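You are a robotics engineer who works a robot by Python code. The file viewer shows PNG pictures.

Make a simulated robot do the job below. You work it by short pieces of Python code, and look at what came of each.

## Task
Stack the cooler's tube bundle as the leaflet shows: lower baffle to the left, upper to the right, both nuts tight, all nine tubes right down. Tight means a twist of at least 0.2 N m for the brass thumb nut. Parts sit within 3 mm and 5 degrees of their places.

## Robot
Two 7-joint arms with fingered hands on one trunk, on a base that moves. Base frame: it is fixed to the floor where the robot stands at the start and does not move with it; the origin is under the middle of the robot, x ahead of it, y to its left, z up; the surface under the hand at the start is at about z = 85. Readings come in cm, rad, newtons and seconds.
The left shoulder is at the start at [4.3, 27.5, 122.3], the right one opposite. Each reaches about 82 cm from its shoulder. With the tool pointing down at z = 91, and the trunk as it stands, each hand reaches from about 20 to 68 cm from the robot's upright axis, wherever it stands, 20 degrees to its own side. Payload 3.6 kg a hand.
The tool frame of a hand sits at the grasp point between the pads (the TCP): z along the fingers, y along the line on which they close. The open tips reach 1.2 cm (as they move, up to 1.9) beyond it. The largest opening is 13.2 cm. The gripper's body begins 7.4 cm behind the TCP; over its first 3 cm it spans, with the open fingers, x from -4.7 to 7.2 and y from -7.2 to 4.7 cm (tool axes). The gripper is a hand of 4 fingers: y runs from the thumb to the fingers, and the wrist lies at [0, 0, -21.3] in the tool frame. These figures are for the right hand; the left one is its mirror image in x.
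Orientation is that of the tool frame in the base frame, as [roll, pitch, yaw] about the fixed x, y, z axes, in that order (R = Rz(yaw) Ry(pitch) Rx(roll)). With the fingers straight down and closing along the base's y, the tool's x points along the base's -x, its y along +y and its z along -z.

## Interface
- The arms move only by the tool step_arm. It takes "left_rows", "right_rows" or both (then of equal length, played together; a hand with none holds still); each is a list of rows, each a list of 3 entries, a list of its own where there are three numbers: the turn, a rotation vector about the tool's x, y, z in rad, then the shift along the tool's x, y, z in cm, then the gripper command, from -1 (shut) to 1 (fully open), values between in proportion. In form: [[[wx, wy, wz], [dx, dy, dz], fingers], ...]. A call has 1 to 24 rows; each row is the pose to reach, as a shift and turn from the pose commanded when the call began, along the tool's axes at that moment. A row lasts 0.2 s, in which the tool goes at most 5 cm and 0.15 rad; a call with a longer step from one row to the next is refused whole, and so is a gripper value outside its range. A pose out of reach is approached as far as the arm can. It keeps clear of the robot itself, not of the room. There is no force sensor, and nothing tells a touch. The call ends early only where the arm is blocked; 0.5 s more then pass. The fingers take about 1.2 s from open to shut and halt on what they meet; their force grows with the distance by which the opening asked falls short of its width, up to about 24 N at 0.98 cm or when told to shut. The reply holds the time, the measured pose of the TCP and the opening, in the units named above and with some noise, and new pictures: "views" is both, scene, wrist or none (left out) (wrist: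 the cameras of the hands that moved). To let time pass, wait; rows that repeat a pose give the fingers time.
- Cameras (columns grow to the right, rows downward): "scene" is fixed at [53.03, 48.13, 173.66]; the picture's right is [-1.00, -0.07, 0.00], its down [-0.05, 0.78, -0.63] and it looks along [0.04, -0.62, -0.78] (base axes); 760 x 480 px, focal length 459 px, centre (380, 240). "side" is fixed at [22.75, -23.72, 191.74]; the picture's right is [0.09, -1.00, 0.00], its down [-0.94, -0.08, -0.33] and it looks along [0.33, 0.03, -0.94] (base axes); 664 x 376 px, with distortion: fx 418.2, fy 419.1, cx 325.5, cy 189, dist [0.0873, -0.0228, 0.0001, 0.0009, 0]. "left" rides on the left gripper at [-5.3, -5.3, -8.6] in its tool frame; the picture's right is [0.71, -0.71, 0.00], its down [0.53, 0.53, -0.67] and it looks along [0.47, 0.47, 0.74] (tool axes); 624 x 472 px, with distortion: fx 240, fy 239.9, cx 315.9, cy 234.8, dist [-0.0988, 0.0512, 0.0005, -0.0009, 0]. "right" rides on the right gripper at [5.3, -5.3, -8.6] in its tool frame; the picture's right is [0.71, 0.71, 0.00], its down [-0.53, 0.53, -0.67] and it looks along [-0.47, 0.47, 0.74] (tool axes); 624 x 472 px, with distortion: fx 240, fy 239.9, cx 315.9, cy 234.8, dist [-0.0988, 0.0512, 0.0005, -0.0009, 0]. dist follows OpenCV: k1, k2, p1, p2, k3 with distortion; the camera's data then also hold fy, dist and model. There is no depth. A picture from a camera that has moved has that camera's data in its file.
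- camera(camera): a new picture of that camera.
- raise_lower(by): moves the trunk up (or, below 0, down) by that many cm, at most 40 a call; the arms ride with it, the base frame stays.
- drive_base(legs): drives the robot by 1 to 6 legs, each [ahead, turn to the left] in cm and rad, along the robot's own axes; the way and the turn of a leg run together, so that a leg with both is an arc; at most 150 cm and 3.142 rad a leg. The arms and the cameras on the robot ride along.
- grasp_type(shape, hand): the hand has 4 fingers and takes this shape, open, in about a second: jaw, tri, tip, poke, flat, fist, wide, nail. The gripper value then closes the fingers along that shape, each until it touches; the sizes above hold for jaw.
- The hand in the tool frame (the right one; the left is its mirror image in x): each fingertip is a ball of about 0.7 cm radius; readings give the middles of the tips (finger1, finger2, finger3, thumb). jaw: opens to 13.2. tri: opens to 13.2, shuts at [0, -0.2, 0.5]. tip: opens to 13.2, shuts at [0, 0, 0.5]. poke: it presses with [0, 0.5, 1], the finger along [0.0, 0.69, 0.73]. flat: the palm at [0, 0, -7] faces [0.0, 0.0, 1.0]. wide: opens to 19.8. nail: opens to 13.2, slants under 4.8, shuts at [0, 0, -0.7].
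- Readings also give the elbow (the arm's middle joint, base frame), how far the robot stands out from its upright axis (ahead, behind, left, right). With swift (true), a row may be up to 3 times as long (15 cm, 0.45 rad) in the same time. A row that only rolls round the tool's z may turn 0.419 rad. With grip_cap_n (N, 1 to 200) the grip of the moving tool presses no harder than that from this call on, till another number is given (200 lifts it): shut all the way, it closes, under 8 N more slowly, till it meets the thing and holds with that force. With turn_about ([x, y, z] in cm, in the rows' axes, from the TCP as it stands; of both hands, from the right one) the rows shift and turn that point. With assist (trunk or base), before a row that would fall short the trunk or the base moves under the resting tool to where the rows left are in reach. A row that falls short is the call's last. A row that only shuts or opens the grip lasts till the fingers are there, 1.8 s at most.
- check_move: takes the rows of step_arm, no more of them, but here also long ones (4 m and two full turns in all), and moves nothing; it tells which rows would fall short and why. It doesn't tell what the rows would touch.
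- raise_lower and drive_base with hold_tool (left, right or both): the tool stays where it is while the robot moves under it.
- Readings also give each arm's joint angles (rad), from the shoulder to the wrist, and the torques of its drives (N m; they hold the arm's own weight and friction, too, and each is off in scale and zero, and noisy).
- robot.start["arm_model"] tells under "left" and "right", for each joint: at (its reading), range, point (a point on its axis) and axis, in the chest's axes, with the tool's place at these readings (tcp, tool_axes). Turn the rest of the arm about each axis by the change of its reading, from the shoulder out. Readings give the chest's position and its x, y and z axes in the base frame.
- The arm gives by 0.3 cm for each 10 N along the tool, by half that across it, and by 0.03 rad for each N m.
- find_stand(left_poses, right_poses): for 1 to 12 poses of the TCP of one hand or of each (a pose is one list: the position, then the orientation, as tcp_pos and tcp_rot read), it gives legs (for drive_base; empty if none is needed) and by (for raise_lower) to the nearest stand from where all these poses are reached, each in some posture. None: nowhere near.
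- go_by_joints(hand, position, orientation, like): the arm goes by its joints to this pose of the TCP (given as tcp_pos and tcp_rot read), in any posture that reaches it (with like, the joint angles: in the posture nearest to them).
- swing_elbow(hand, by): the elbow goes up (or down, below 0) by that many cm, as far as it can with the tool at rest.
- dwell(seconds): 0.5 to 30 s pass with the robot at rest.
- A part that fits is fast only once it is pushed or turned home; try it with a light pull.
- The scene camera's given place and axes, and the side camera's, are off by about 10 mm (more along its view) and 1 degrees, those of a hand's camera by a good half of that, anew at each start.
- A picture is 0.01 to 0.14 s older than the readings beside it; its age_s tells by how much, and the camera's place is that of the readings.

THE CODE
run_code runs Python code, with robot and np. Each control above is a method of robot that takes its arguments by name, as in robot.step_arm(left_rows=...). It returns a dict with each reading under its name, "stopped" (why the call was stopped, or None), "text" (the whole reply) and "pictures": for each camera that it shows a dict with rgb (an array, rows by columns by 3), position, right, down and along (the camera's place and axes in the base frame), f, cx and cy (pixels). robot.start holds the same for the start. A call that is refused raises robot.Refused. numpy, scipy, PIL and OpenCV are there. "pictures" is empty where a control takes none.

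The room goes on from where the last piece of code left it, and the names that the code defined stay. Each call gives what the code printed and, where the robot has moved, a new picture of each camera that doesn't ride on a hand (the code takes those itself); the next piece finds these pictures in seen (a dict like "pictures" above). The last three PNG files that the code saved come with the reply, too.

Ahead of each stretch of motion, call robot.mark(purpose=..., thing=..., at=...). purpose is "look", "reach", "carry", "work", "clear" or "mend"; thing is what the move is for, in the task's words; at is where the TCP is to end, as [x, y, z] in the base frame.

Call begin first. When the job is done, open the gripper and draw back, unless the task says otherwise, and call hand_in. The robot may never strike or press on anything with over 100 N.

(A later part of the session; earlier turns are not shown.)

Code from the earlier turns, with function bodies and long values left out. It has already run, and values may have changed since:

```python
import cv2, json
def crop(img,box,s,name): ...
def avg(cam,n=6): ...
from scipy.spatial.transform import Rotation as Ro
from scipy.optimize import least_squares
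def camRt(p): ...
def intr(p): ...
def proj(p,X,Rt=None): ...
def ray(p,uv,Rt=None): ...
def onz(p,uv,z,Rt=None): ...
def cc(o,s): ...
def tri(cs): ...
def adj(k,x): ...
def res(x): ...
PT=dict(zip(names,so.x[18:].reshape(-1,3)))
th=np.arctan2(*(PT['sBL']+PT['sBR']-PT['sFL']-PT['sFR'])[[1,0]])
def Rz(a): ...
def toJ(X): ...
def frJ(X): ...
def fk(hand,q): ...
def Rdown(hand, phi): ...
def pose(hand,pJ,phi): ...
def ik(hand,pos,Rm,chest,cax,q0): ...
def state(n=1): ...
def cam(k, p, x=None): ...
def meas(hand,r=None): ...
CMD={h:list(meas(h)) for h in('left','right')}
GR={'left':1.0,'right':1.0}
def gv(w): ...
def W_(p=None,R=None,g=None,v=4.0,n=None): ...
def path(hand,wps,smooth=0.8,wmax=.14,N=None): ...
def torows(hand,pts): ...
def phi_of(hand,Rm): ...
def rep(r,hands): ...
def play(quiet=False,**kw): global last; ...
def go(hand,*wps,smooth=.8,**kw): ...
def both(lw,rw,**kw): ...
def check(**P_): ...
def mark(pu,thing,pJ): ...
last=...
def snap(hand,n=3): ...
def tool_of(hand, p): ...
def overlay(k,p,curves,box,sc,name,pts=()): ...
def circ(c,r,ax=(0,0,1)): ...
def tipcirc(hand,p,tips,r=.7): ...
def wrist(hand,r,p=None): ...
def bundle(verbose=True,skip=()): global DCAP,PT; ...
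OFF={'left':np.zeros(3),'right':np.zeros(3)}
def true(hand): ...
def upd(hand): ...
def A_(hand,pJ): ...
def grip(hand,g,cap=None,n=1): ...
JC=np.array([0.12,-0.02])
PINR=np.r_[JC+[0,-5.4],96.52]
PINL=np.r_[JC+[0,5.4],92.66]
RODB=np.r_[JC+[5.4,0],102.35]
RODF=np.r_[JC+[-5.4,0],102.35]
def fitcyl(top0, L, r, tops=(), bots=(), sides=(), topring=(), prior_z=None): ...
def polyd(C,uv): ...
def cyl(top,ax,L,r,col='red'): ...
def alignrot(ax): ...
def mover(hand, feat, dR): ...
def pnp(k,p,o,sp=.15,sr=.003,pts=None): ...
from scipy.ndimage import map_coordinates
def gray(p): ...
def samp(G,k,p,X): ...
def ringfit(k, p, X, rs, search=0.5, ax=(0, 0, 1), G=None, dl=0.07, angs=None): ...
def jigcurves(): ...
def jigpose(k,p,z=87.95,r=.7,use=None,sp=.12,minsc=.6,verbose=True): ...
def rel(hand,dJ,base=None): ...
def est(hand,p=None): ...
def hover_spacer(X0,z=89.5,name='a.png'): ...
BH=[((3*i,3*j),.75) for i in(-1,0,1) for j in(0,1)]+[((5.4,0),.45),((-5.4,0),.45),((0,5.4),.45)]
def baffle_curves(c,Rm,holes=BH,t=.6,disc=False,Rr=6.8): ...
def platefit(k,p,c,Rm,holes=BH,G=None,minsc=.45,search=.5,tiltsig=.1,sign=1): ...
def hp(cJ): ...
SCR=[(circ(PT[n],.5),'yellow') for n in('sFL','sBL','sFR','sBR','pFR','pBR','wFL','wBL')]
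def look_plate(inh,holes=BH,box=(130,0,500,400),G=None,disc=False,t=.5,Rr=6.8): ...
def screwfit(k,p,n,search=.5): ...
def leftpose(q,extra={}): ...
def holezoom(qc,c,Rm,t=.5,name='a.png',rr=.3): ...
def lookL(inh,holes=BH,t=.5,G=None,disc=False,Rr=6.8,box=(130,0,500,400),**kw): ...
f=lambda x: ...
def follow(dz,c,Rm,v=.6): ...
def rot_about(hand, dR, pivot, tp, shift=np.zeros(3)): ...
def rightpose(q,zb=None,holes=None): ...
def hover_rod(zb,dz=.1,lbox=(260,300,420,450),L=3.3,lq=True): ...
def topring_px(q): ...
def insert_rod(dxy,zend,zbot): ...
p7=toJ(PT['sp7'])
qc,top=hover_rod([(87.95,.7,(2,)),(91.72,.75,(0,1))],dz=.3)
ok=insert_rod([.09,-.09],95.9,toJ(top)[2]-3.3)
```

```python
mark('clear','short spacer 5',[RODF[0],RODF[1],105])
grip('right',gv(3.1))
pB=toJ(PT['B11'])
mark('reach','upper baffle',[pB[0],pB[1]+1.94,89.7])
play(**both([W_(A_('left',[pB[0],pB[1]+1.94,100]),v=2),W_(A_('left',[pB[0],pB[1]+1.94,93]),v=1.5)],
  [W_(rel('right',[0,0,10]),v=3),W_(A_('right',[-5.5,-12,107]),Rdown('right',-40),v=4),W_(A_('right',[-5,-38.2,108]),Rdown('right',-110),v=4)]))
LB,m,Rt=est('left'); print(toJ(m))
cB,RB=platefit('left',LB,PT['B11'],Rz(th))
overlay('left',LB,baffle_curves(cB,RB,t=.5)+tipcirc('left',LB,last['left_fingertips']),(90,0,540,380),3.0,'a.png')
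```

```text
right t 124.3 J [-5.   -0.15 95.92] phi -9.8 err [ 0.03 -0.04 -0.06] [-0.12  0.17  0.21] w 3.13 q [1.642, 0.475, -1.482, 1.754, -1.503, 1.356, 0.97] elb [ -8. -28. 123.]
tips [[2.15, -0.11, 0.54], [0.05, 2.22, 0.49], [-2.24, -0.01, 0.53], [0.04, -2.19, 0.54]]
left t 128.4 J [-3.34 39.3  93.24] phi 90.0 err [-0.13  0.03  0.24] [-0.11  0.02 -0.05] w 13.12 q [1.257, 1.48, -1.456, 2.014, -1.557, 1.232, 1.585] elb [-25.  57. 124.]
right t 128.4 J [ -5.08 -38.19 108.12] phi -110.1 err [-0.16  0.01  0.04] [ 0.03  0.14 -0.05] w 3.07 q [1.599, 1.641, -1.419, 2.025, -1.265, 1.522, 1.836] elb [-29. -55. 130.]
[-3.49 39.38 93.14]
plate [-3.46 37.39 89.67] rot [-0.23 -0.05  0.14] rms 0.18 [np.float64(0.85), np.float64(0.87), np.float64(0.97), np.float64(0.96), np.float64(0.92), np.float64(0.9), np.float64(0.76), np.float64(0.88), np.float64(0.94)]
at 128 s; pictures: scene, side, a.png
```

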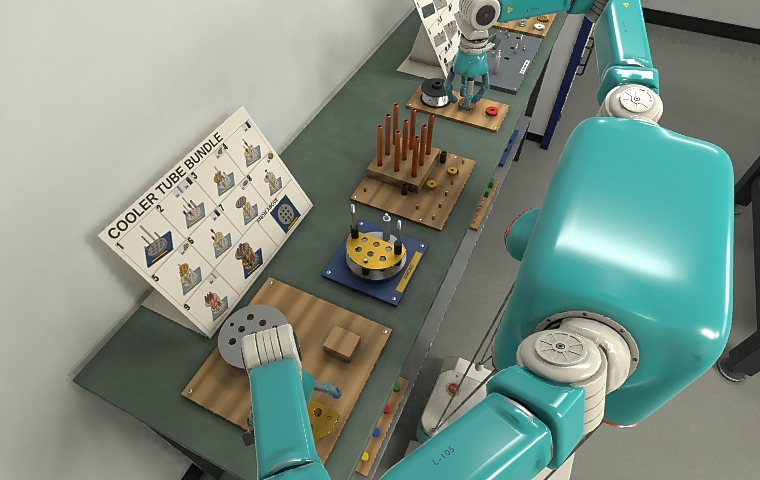

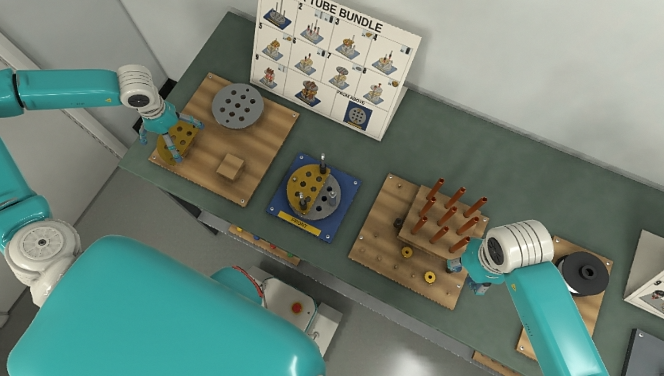

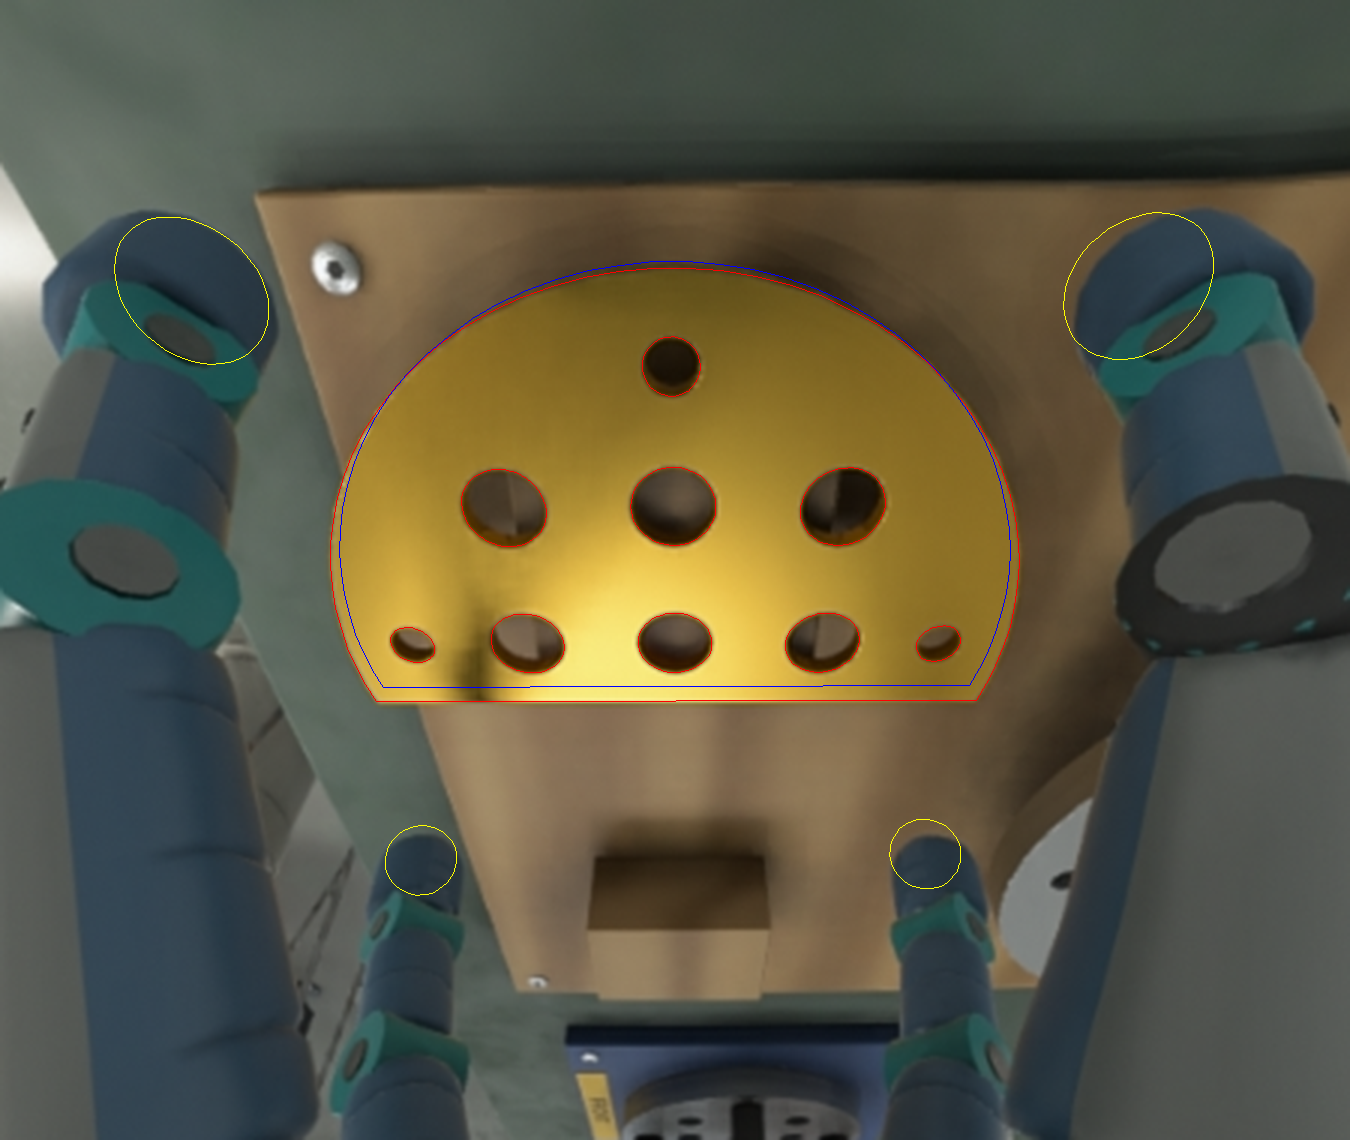

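```python
go('left',W_(rel('left',[-.02,.06,-1.2]),None,gv(12.6),v=1.2),W_(rel('left',[-.02,.06,-3.45]),None,gv(12.0),v=1.1))
grip('left',gv(9.4),200)
mark('carry','upper baffle',[JC[0],JC[1]-2.05,95.7])
go('left',W_(rel('left',[0,0,2.5]),v=1.0))
LB2,m,Rt=est('left'); print(toJ(m),last['left_fingertips'])
cB2,RB2=platefit('left',LB2,cB+[0,0,2.45],RB); inh=(Rt.T@(cB2-m),Rt.T@RB2); print(inh[0])
overlay('left',LB2,baffle_curves(cB2,RB2,t=.5),(90,30,540,380),2.6,'a.png')
Rn=Rz(th+np.pi)@inh[1].T
def hp(cJ): return frJ(cJ)-Rn@inh[0]-OFF['left']
PB=path('left',[W_(rel('left',[0,-1,7]),Rdown('left',80),v=3),W_(A_('left',[-3,27,105.5]),Rdown('left',20),v=3.5),W_(A_('left',[-1,8,106]),Rdown('left',-60),v=3.5),W_(hp([JC[0],JC[1]+.5,105.3]),Rn,v=3),W_(hp([JC[0],JC[1],104.6]),v=1.5),W_(hp([JC[0],JC[1],103.4]),v=.8)])
print(len(PB)); print(robot.check_move(left_rows=torows('left',PB[1::2]+PB[-1:]))['text'])
```

```text
left t 129.9 J [-3.41 39.37 89.67] phi 90.0 err [-0.18  0.04  0.12] [-0.11  0.02 -0.05] w 11.87 q [1.234, 1.442, -1.532, 1.988, -1.614, 1.148, 1.6] elb [-24.  57. 123.]
left t 131.2 J [-3.52 39.28 89.79] phi 89.8 err [-0.29 -0.05  0.24] [-0.02 -0.06 -0.16] w 10.13 q [1.236, 1.442, -1.532, 1.988, -1.614, 1.148, 1.6] elb [-24.  57. 123.]
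tips [[-5.76, 0.0, 0.58], [-0.01, 5.32, 0.78], [5.22, 0.06, 0.75], [0.03, -5.71, 0.54]]
left t 132.7 J [-3.29 39.41 92.15] phi 90.0 err [-0.07  0.07  0.1 ] [-0.11  0.02 -0.05] w 10.13 q [1.271, 1.471, -1.504, 2.007, -1.571, 1.197, 1.588] elb [-24.  57. 124.]
[-3.51 39.46 92.12] [[-5.79, 0.02, 0.52], [-0.01, 5.32, 0.78], [5.22, 0.06, 0.75], [-0.02, -5.77, 0.53]]
plate [-3.46 37.48 91.91] rot [ 0.15 -0.42  0.09] rms 0.26 [np.float64(0.54), np.float64(0.76), np.float64(0.88), np.float64(0.95), np.float64(0.71), np.float64(0.68), np.float64(0.86), np.float64(0.94), np.float64(0.56)]
[1.44 1.36 0.21]
28
left hand would fall short: row 13, 14, 15 (row 13: the arm would meet the robot's body; short by 0.9 cm and 1.745 rad; another posture of the arm reaches the last pose; with assist the robot looks for a place from which the rows are in reach)
left fingertips at the last pose, as now bent (base frame): [[58.6, -23.8, 103.2], [61.2, -16.4, 103.1], [54.2, -13.6, 103.0], [50.9, -20.7, 103.1]]
at 133 s; pictures: scene, side, a.png
```

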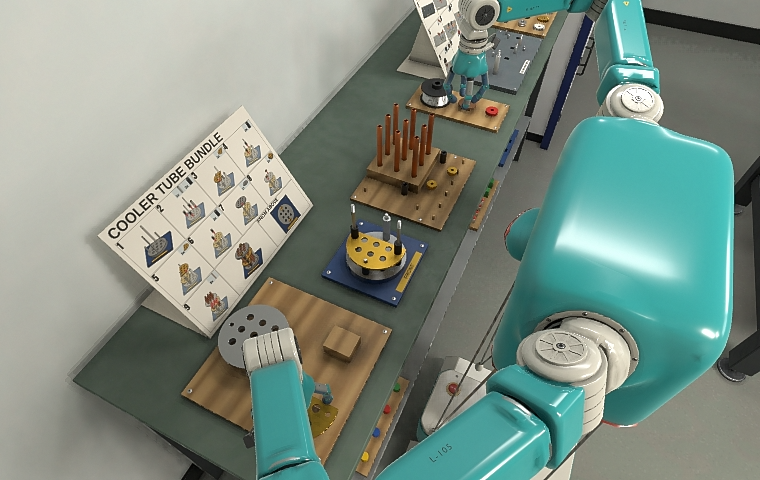

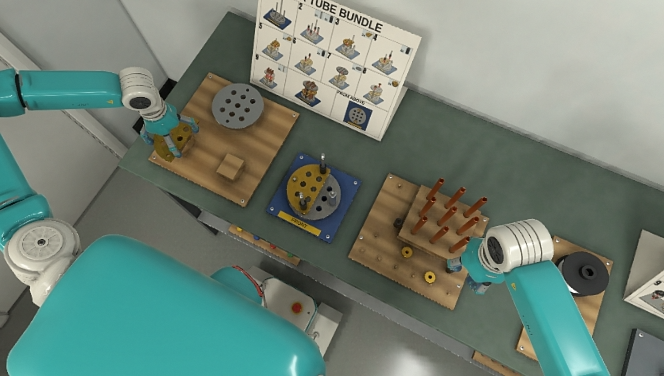

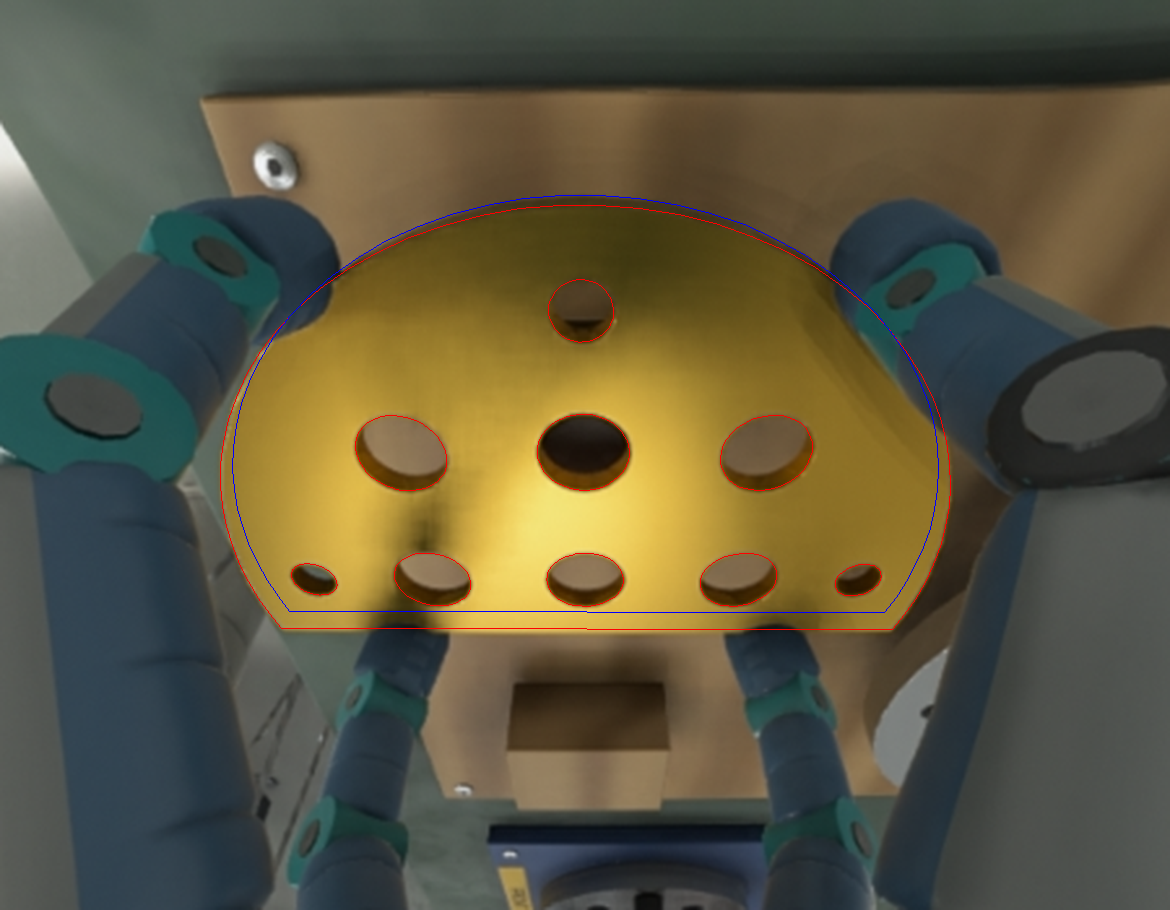

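```python
def torows(hand,pts):
    p0,R0_=CMD[hand]; out=[]; prev=np.zeros(3)
    for p,R_,g in pts:
        w=Ro.from_matrix(R0_.T@R_).as_rotvec(); n=np.linalg.norm(w)
        if n>1e-6:
            w=min([w/n*(n+2*np.pi*k) for k in(-1,0,1)],key=lambda a:np.linalg.norm(a-prev))
        prev=w; out.append([[float(a) for a in w],[float(a) for a in R0_.T@(p-p0)],float(np.clip(g,-1,1))])
    return out
print(robot.check_move(left_rows=torows('left',PB[1::2]+PB[-1:]))['text'])
```

```text
every row is in reach
left fingertips at the last pose, as now bent (base frame): [[58.6, -23.8, 103.2], [61.2, -16.4, 103.1], [54.2, -13.6, 103.0], [50.9, -20.7, 103.1]]
at 133 s; pictures: scene, side
```

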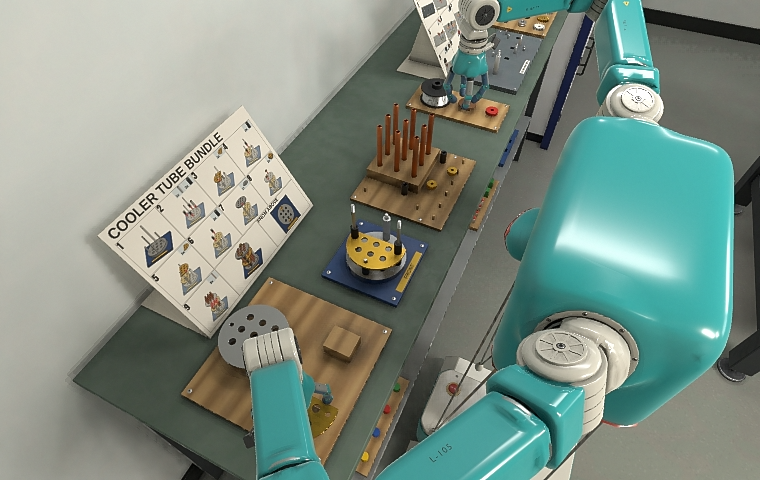

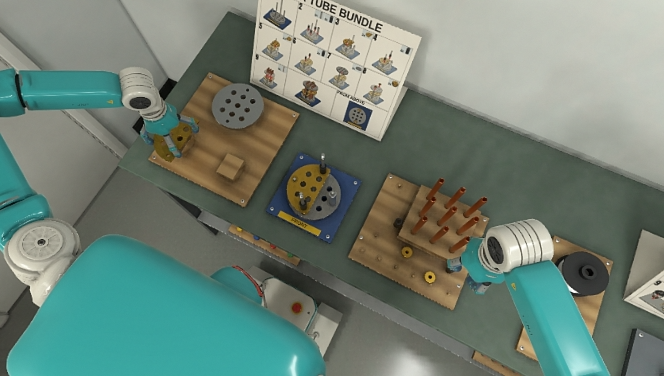

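```python
def play(quiet=False,**kw):
    global last
    P_={h:kw.pop(h) for h in('left','right') if h in kw}; n=len(next(iter(P_.values())))
    for a in range(0,n,24):
        r=robot.step_arm(**{h+'_rows':torows(h,P_[h][a:a+24]) for h in P_},**kw); last=r
        for h in P_:
            e=P_[h][a:a+24][-1]; CMD[h]=[e[0],e[1]]; GR[h]=e[2]
        if r['stopped']:
            rep(r,P_); print(r['text'])
            for h in P_: CMD[h]=list(meas(h,r))
            raise RuntimeError('stopped')
    if not quiet: rep(r,P_)
    return r
play(left=PB)
qc,c5,R5_=lookL(inh)
```

```text
left t 139.3 J [  0.31  -2.18 103.73] phi -90.1 err [-0.11 -0.08  0.12] [ 0.11  0.11 -0.01] w 10.12 q [1.698, 0.339, -1.285, 1.4, -1.463, 1.581, -0.953] elb [ -8.  26. 125.]
sFL 1.39 sBL 1.34 sFR 1.55 sBR 1.71 pnp shift [ 0.17 -0.24 -0.06] rot [-0.03 -0.03  0.  ] rms 0.055999999999999994
[  0.27  -2.3  103.66] [  0.42  -2.1  103.61] [15.64, 5.0, 9.66, -0.28, -0.04, -0.15, 0.05]
plate [  0.17  -0.26 103.49] rot [ -0.81   0.62 179.69] rms 0.06 [np.float64(0.39), np.float64(0.83), np.float64(0.43), np.float64(0.31), np.float64(0.26), np.float64(0.8), np.float64(0.81), np.float64(0.7), np.float64(0.36)]
in hand [1.51 1.38 0.17]
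rod holes [ -5.22  -0.22 102.93] [  5.58  -0.28 103.05] rods [  5.52  -0.02 102.35] [ -5.28  -0.02 102.35]
at 139 s; pictures: scene, side, a.png
```

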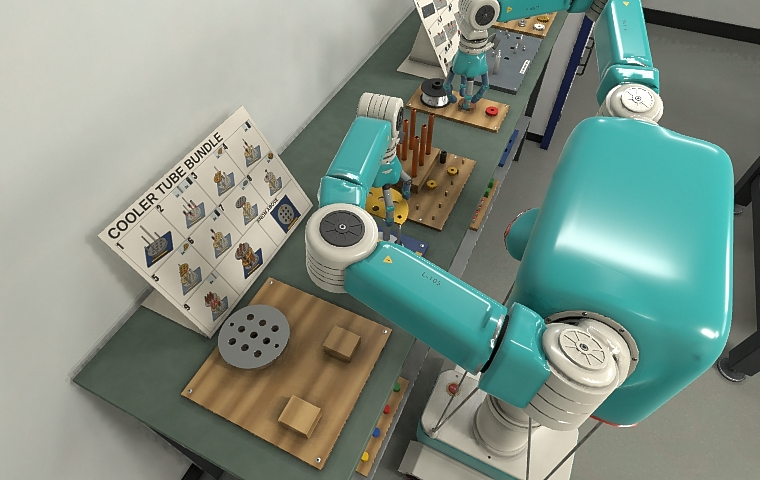

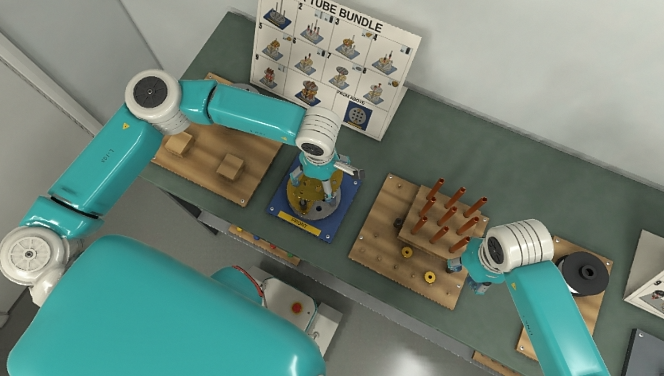

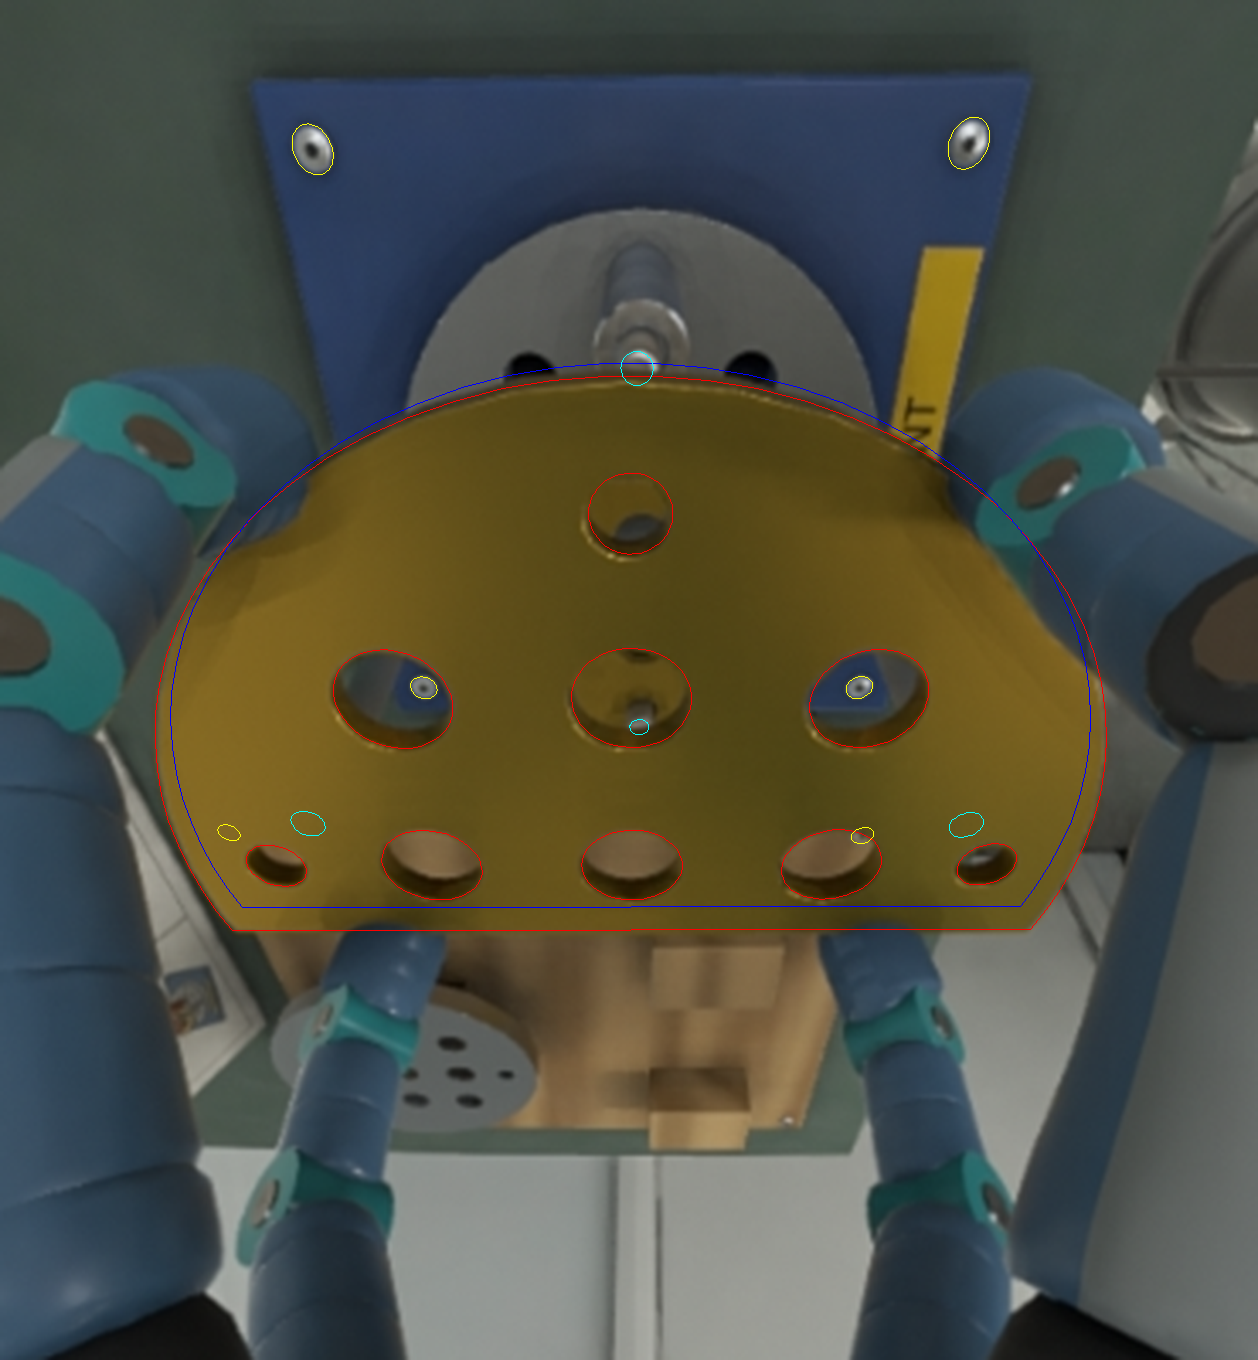

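```python
def edgefit(k,p,c,Rm,holes=BH,outline=None,it=4,tiltsig=.03,w0=3.0):
    # model-based fit on colour edges along the normals of the projected curves
    I=np.log(cv2.GaussianBlur(p['rgb'].astype(np.float32),(0,0),.5)+15); P3=[];N3=[]
    for (x,y),r in holes:
        for t in np.linspace(0,2*np.pi,28 if r>.6 else 18,endpoint=False): n=np.array([np.cos(t),np.sin(t),0]); P3.append([x,y,0]+r*n); N3.append(n)
    if outline is not None: P3+=list(outline[0]); N3+=list(outline[1])
    P3=np.array(P3);N3=np.array(N3); c0=c.copy(); R0_=Rm.copy(); x=np.zeros(6); Rt=cam(k,p)
    pose=lambda x:(c0+x[:3],Ro.from_rotvec(x[3:]).as_matrix()@R0_)
    for i in range(it):
        c,Rm=pose(x); Tn=np.cross([0,0,1],N3); u=proj(p,c+P3@Rm.T,Rt); tg=proj(p,c+(P3+.02*Tn)@Rm.T,Rt)-u; tg/=np.linalg.norm(tg,axis=1)[:,None]; n=np.c_[-tg[:,1],tg[:,0]]
        w=max(w0*.6**i,1.2); s_=np.linspace(-w,w,25); g=0
        for ch in range(3):
            f=lambda o:map_coordinates(I[...,ch],[u[:,1,None]+n[:,1,None]*(s_+o),u[:,0,None]+n[:,0,None]*(s_+o)],order=1,mode='nearest')
            g=g+(f(.5)-f(-.5))**2
        g=np.sqrt(g); j=g.argmax(1); ok=(j>0)&(j<24)&(g.max(1)>.06); tgt=u+n*s_[j][:,None]; wt=np.minimum(g.max(1)/.25,1)*ok
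        def res(x):
            c,Rm=pose(x); return np.r_[((proj(p,c+P3@Rm.T,Rt)-tgt)*n).sum(1)*wt/.4,x[3:5]/tiltsig]
        so=least_squares(res,x,loss='cauchy'); x=so.x
    c,Rm=pose(x); print('edge plate',toJ(c),'rot',np.degrees(Ro.from_matrix(Rz(th).T@Rm).as_euler('xyz')),'n',ok.sum(),'/',len(ok),'med',np.median(np.abs(so.fun[:-2][ok])*.4).round(2))
    return c,Rm
qc['rgb']=avg('left',8)['rgb']; tp,Rt=tool_of('left',qc)
c5,R5_=edgefit('left',qc,tp+Rt@inh[0],Rt@inh[1]); print('in hand',Rt.T@(c5-tp),np.degrees(Ro.from_matrix((Rt@inh[1]).T@R5_).as_rotvec()))
tp2,Rt2=tool_of('left',LB2); cx_,Rx_=edgefit('left',LB2,cB2,RB2); print('in hand before',Rt2.T@(cx_-tp2),np.degrees(Ro.from_matrix((Rt2@inh[1]).T@Rx_).as_rotvec()))
print('rod holes',toJ(c5+R5_@[5.4,0,-.5]),toJ(c5+R5_@[-5.4,0,-.5]))
q2=dict(qc); q2['rgb']=np.clip(qc['rgb']*2.0,0,255).astype(np.uint8)
overlay('left',q2,baffle_curves(c5,R5_,t=.5),(185,125,445,285),5.5,'a.png')
```

```text
edge plate [  0.19  -0.25 103.46] rot [  0.15   0.26 179.88] n 208 / 222 med 0.2
in hand [1.51 1.39 0.2 ] [ 0.26  0.19 -0.14]
edge plate [-3.45 37.48 91.91] rot [ 0.34 -0.31  0.06] n 221 / 222 med 0.2
in hand before [1.44 1.36 0.21] [ 0.19  0.1  -0.03]
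rod holes [ -5.21  -0.24 102.94] [  5.59  -0.26 102.99]
at 139 s; pictures: a.png
```

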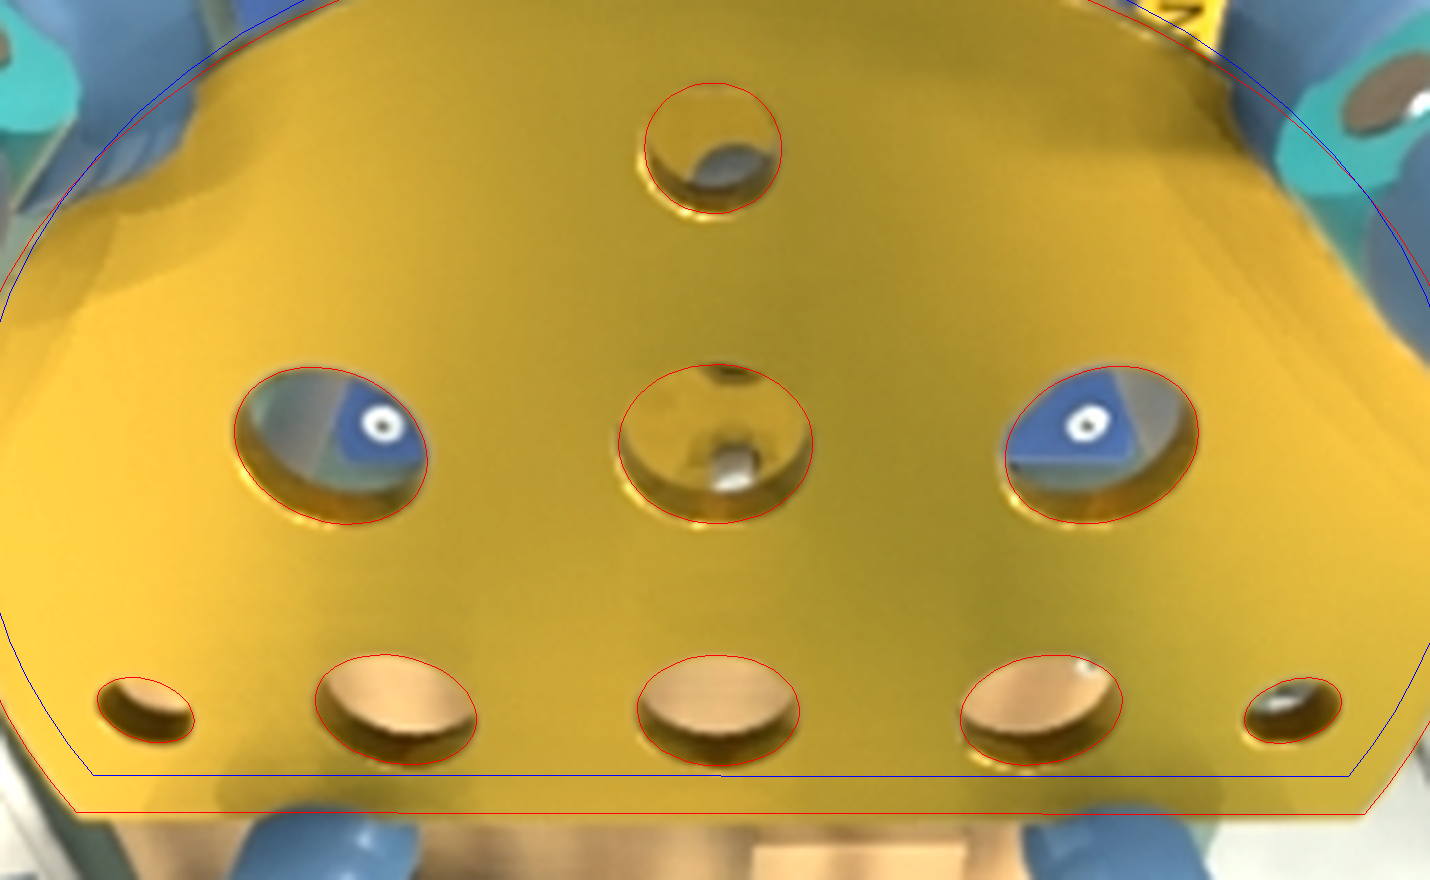

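```python
def trim(c,Rm,tp,Rgoal,zc):
    dR=Rgoal@Rm.T; pn,Rn=rot_about('left',dR,c,tp,shift=frJ([JC[0],JC[1],toJ(c)[2]])-c); return pn,Rn,zc-toJ(c)[2]
pn,Rn,dz=trim(c5,R5_,tp,Rz(th+np.pi),102.3)
go('left',W_(pn+[0,0,-.15],Rn,n=2),W_(pn+[0,0,dz],v=.3),smooth=.5)
def lookL2(inh,holes=BH,t=.5,disc=False,Rr=6.8,box=(130,0,500,400),gain=1.5):
    q,m,Rt=est('left',snap('left',5)); qc=leftpose(q); tp,Rt=tool_of('left',qc); print('tcp',toJ(tp),'cmd',toJ(CMD['left'][0]),'d',toJ(tp)-toJ(CMD['left'][0]),last['left_joint torques'])
    c,Rm=edgefit('left',qc,tp+Rt@inh[0],Rt@inh[1],holes=holes); print('in hand',Rt.T@(c-tp),np.degrees(Ro.from_matrix((Rt@inh[1]).T@Rm).as_rotvec()))
    print('rod holes',toJ(c+Rm@[5.4,0,-t]),toJ(c+Rm@[-5.4,0,-t]))
    q2=dict(qc); q2['rgb']=np.clip(qc['rgb']*gain,0,255).astype(np.uint8)
    overlay('left',q2,baffle_curves(c,Rm,holes=holes,t=t,disc=disc,Rr=Rr)+SCR+[(circ(frJ(x),.28),'cyan') for x in(RODB,RODF,PINL,PINR)],box,3.4,'a.png'); return qc,tp,c,Rm
inh=(Rt.T@(c5-tp),Rt.T@R5_)
qc,tp,c5,R5_=lookL2(inh)
```

```text
left t 141.2 J [  0.18  -1.85 102.68] phi -90.0 err [-0.18  0.02  0.24] [-0.03 -0.15 -0.02] w 10.12 q [1.677, 0.344, -1.299, 1.414, -1.477, 1.564, -0.948] elb [ -7.  26. 124.]
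sFL 1.43 sBL 1.4 sFR 1.59 sBR 1.69 pnp shift [ 0.22 -0.22 -0.05] rot [-0.02 -0.04 -0.  ] rms 0.041999999999999996
tcp [  0.27  -2.   102.48] cmd [  0.36  -1.87 102.44] d [-0.09 -0.12  0.04] [16.86, 4.15, 9.33, -1.67, -0.21, -0.16, 0.06]
edge plate [  0.17   0.06 102.28] rot [  0.19   0.26 179.9 ] n 198 / 222 med 0.2
in hand [1.53 1.39 0.2 ] [-0.01  0.08 -0.04]
rod holes [ -5.23   0.07 101.75] [  5.57   0.05 101.8 ]
at 141 s; pictures: scene, side, a.png
```

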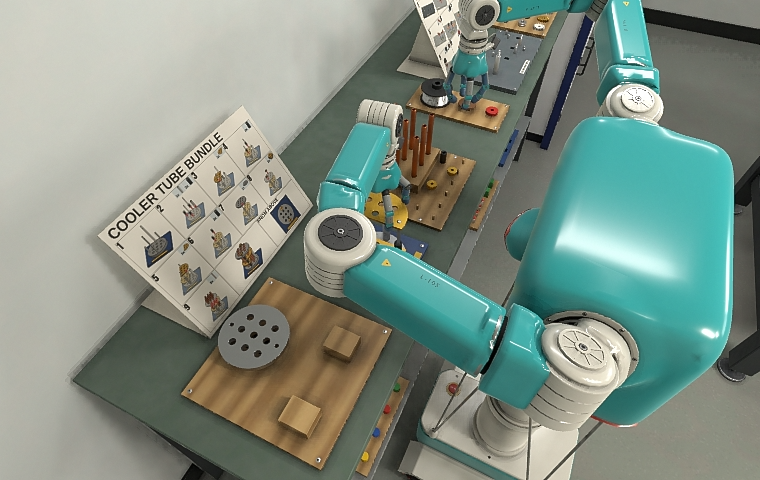

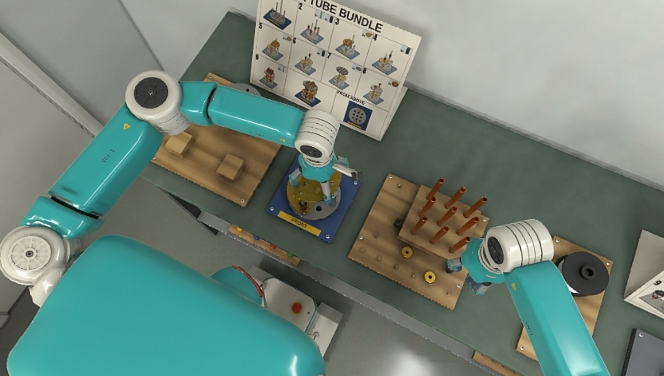

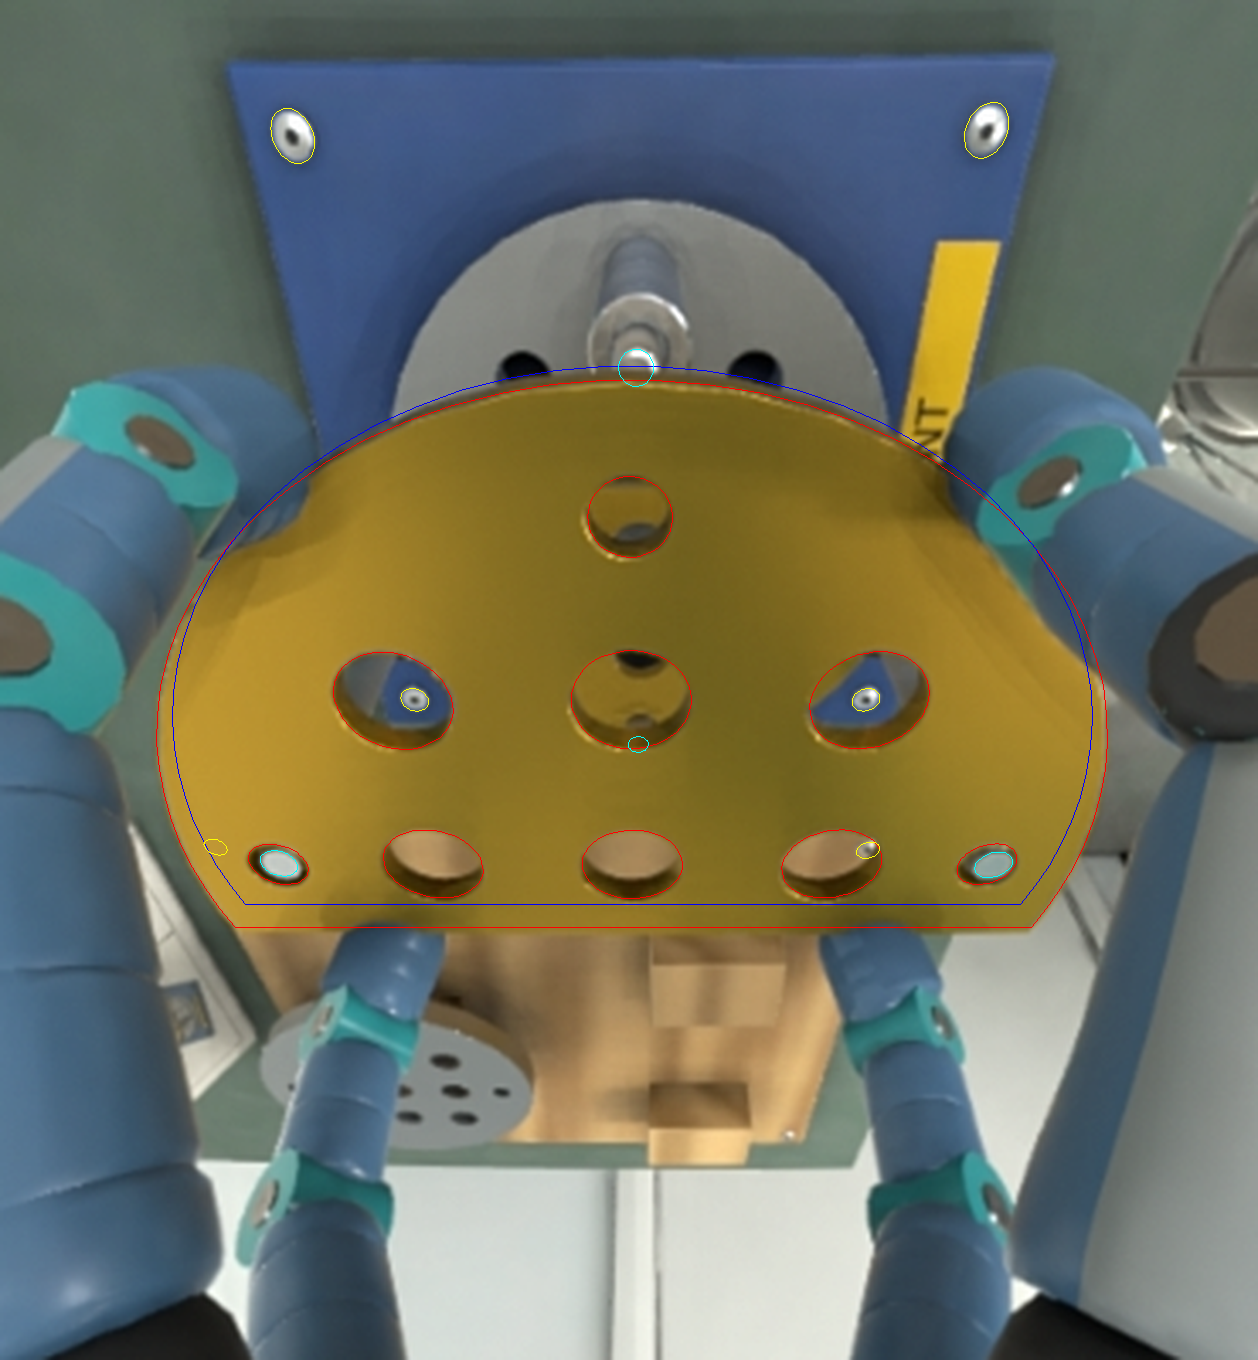

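```python
go('left',W_(rel('left',[-.04,-.06,-.5]),v=.5),W_(rel('left',[-.04,-.06,-1.85]),v=.35),smooth=.5)
qc,tp,c5,R5_=lookL2(inh)
```

```text
left t 142.9 J [  0.21  -1.94 100.87] phi -90.1 err [-0.1  -0.    0.28] [ 0.13 -0.72 -0.07] w 10.11 q [1.655, 0.333, -1.319, 1.424, -1.506, 1.538, -0.939] elb [ -7.  26. 123.]
sFL 0.47 sBL 1.21 sFR 1.55 sBR 1.7 pnp shift [ 0.15 -0.28  0.03] rot [-0.02 -0.03  0.03] rms 0.06999999999999999
tcp [  0.19  -2.14 100.79] cmd [  0.32  -1.93 100.59] d [-0.13 -0.2   0.2 ] [14.69, 3.49, 7.63, -0.12, 0.23, -0.05, 0.02]
edge plate [  0.11  -0.07 100.67] rot [  -0.83    1.29 -179.94] n 189 / 222 med 0.21
in hand [1.52 1.4  0.13] [-0.81  0.68  0.14]
rod holes [ -5.28  -0.06 100.05] [  5.52  -0.05 100.3 ]
at 143 s; pictures: scene, side, a.png
```

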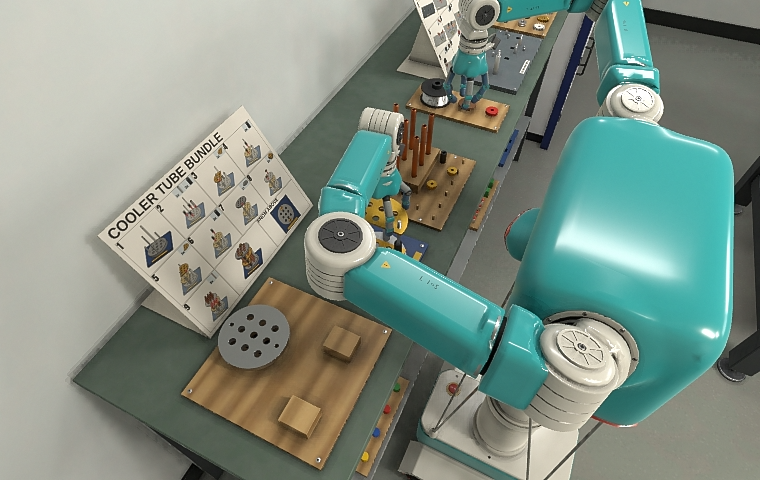

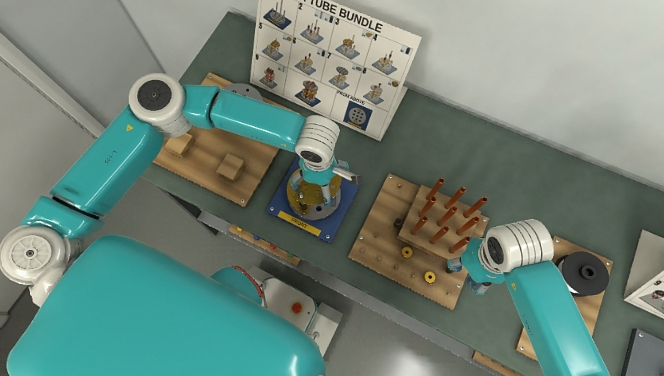

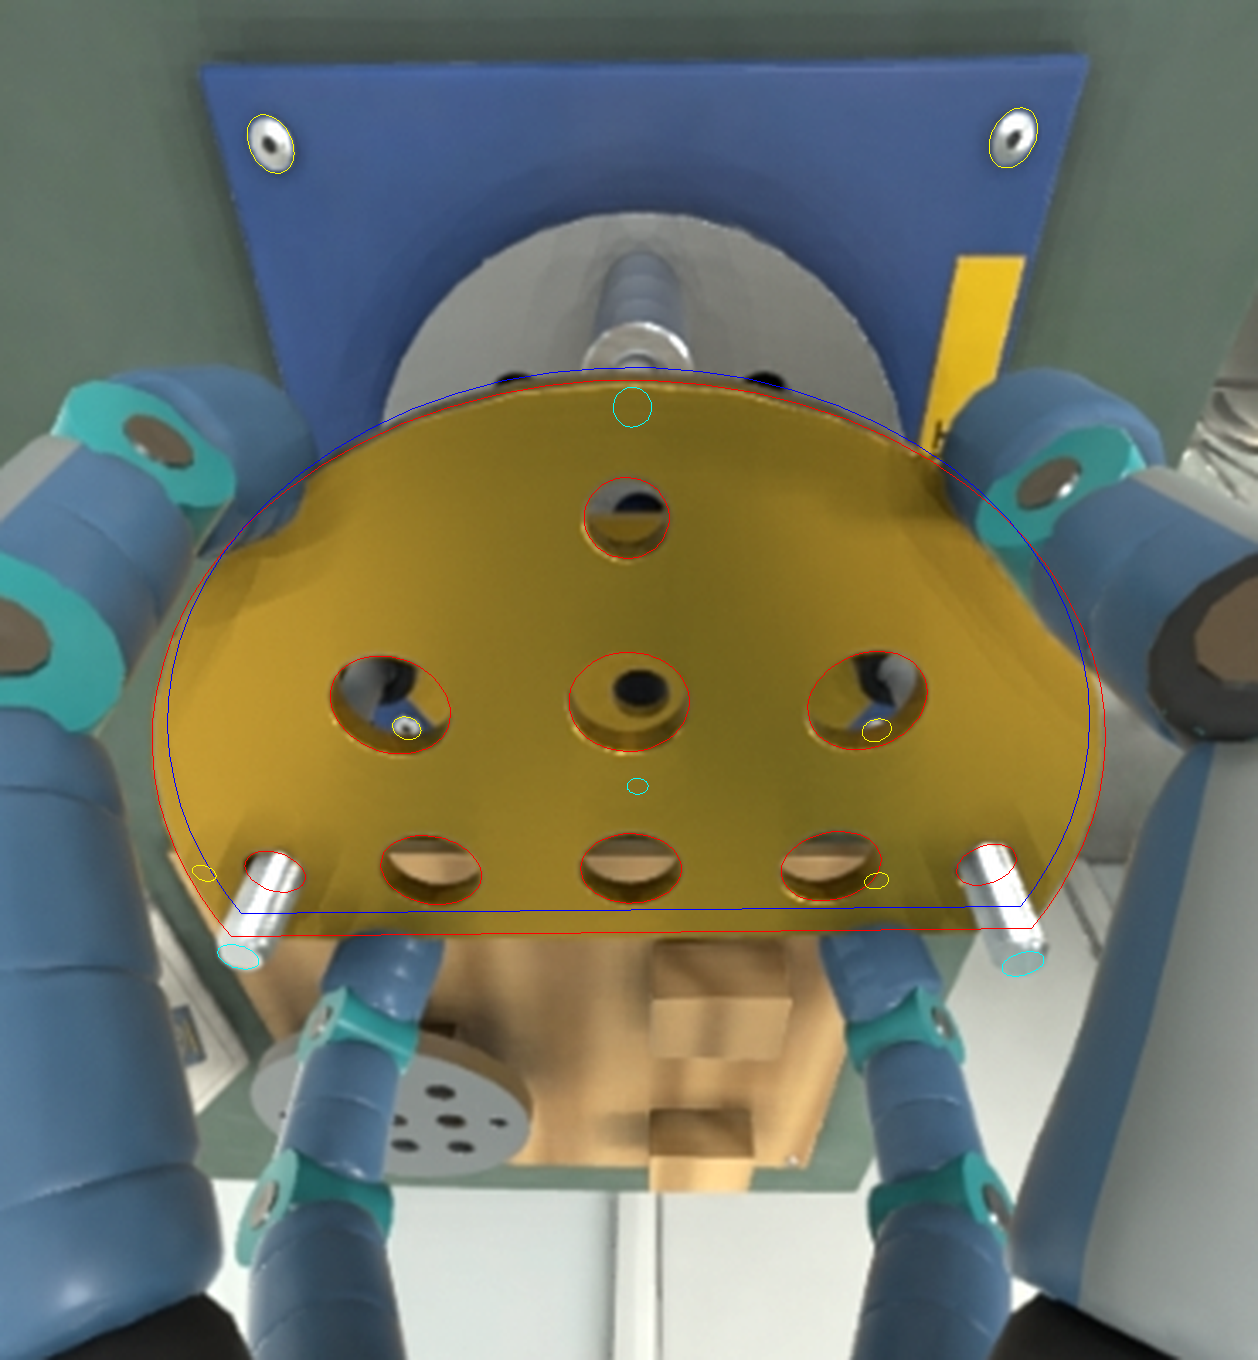

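```python
go('left',W_(rel('left',[-.06,.06,.05]),n=1),W_(rel('left',[-.05,.05,-.1]),n=1),smooth=.01)
qc,tp,c5,R5_=lookL2(inh)
```

```text
left t 144.0 J [  0.02  -1.74 100.62] phi -90.1 err [-0.25  0.15  0.13] [ 0.01 -0.28 -0.13] w 10.11 q [1.649, 0.333, -1.321, 1.424, -1.504, 1.536, -0.941] elb [ -7.  26. 123.]
sFL 0.48 sBL 0.53 sFR 1.57 sBR 1.7 pnp shift [ 0.24 -0.3  -0.06] rot [-0.02 -0.04  0.07] rms 0.0945
tcp [  0.15  -2.05 100.51] cmd [  0.27  -1.88 100.49] d [-0.12 -0.17  0.02] [15.79, 4.02, 10.56, -0.78, 0.13, -0.09, -0.02]
edge plate [  0.07   0.02 100.35] rot [  -0.38    0.2  -179.95] n 189 / 222 med 0.21
in hand [1.53 1.4  0.17] [-0.48 -0.03  0.18]
rod holes [-5.33  0.02 99.83] [ 5.47  0.03 99.87]
at 144 s; pictures: scene, side, a.png
```

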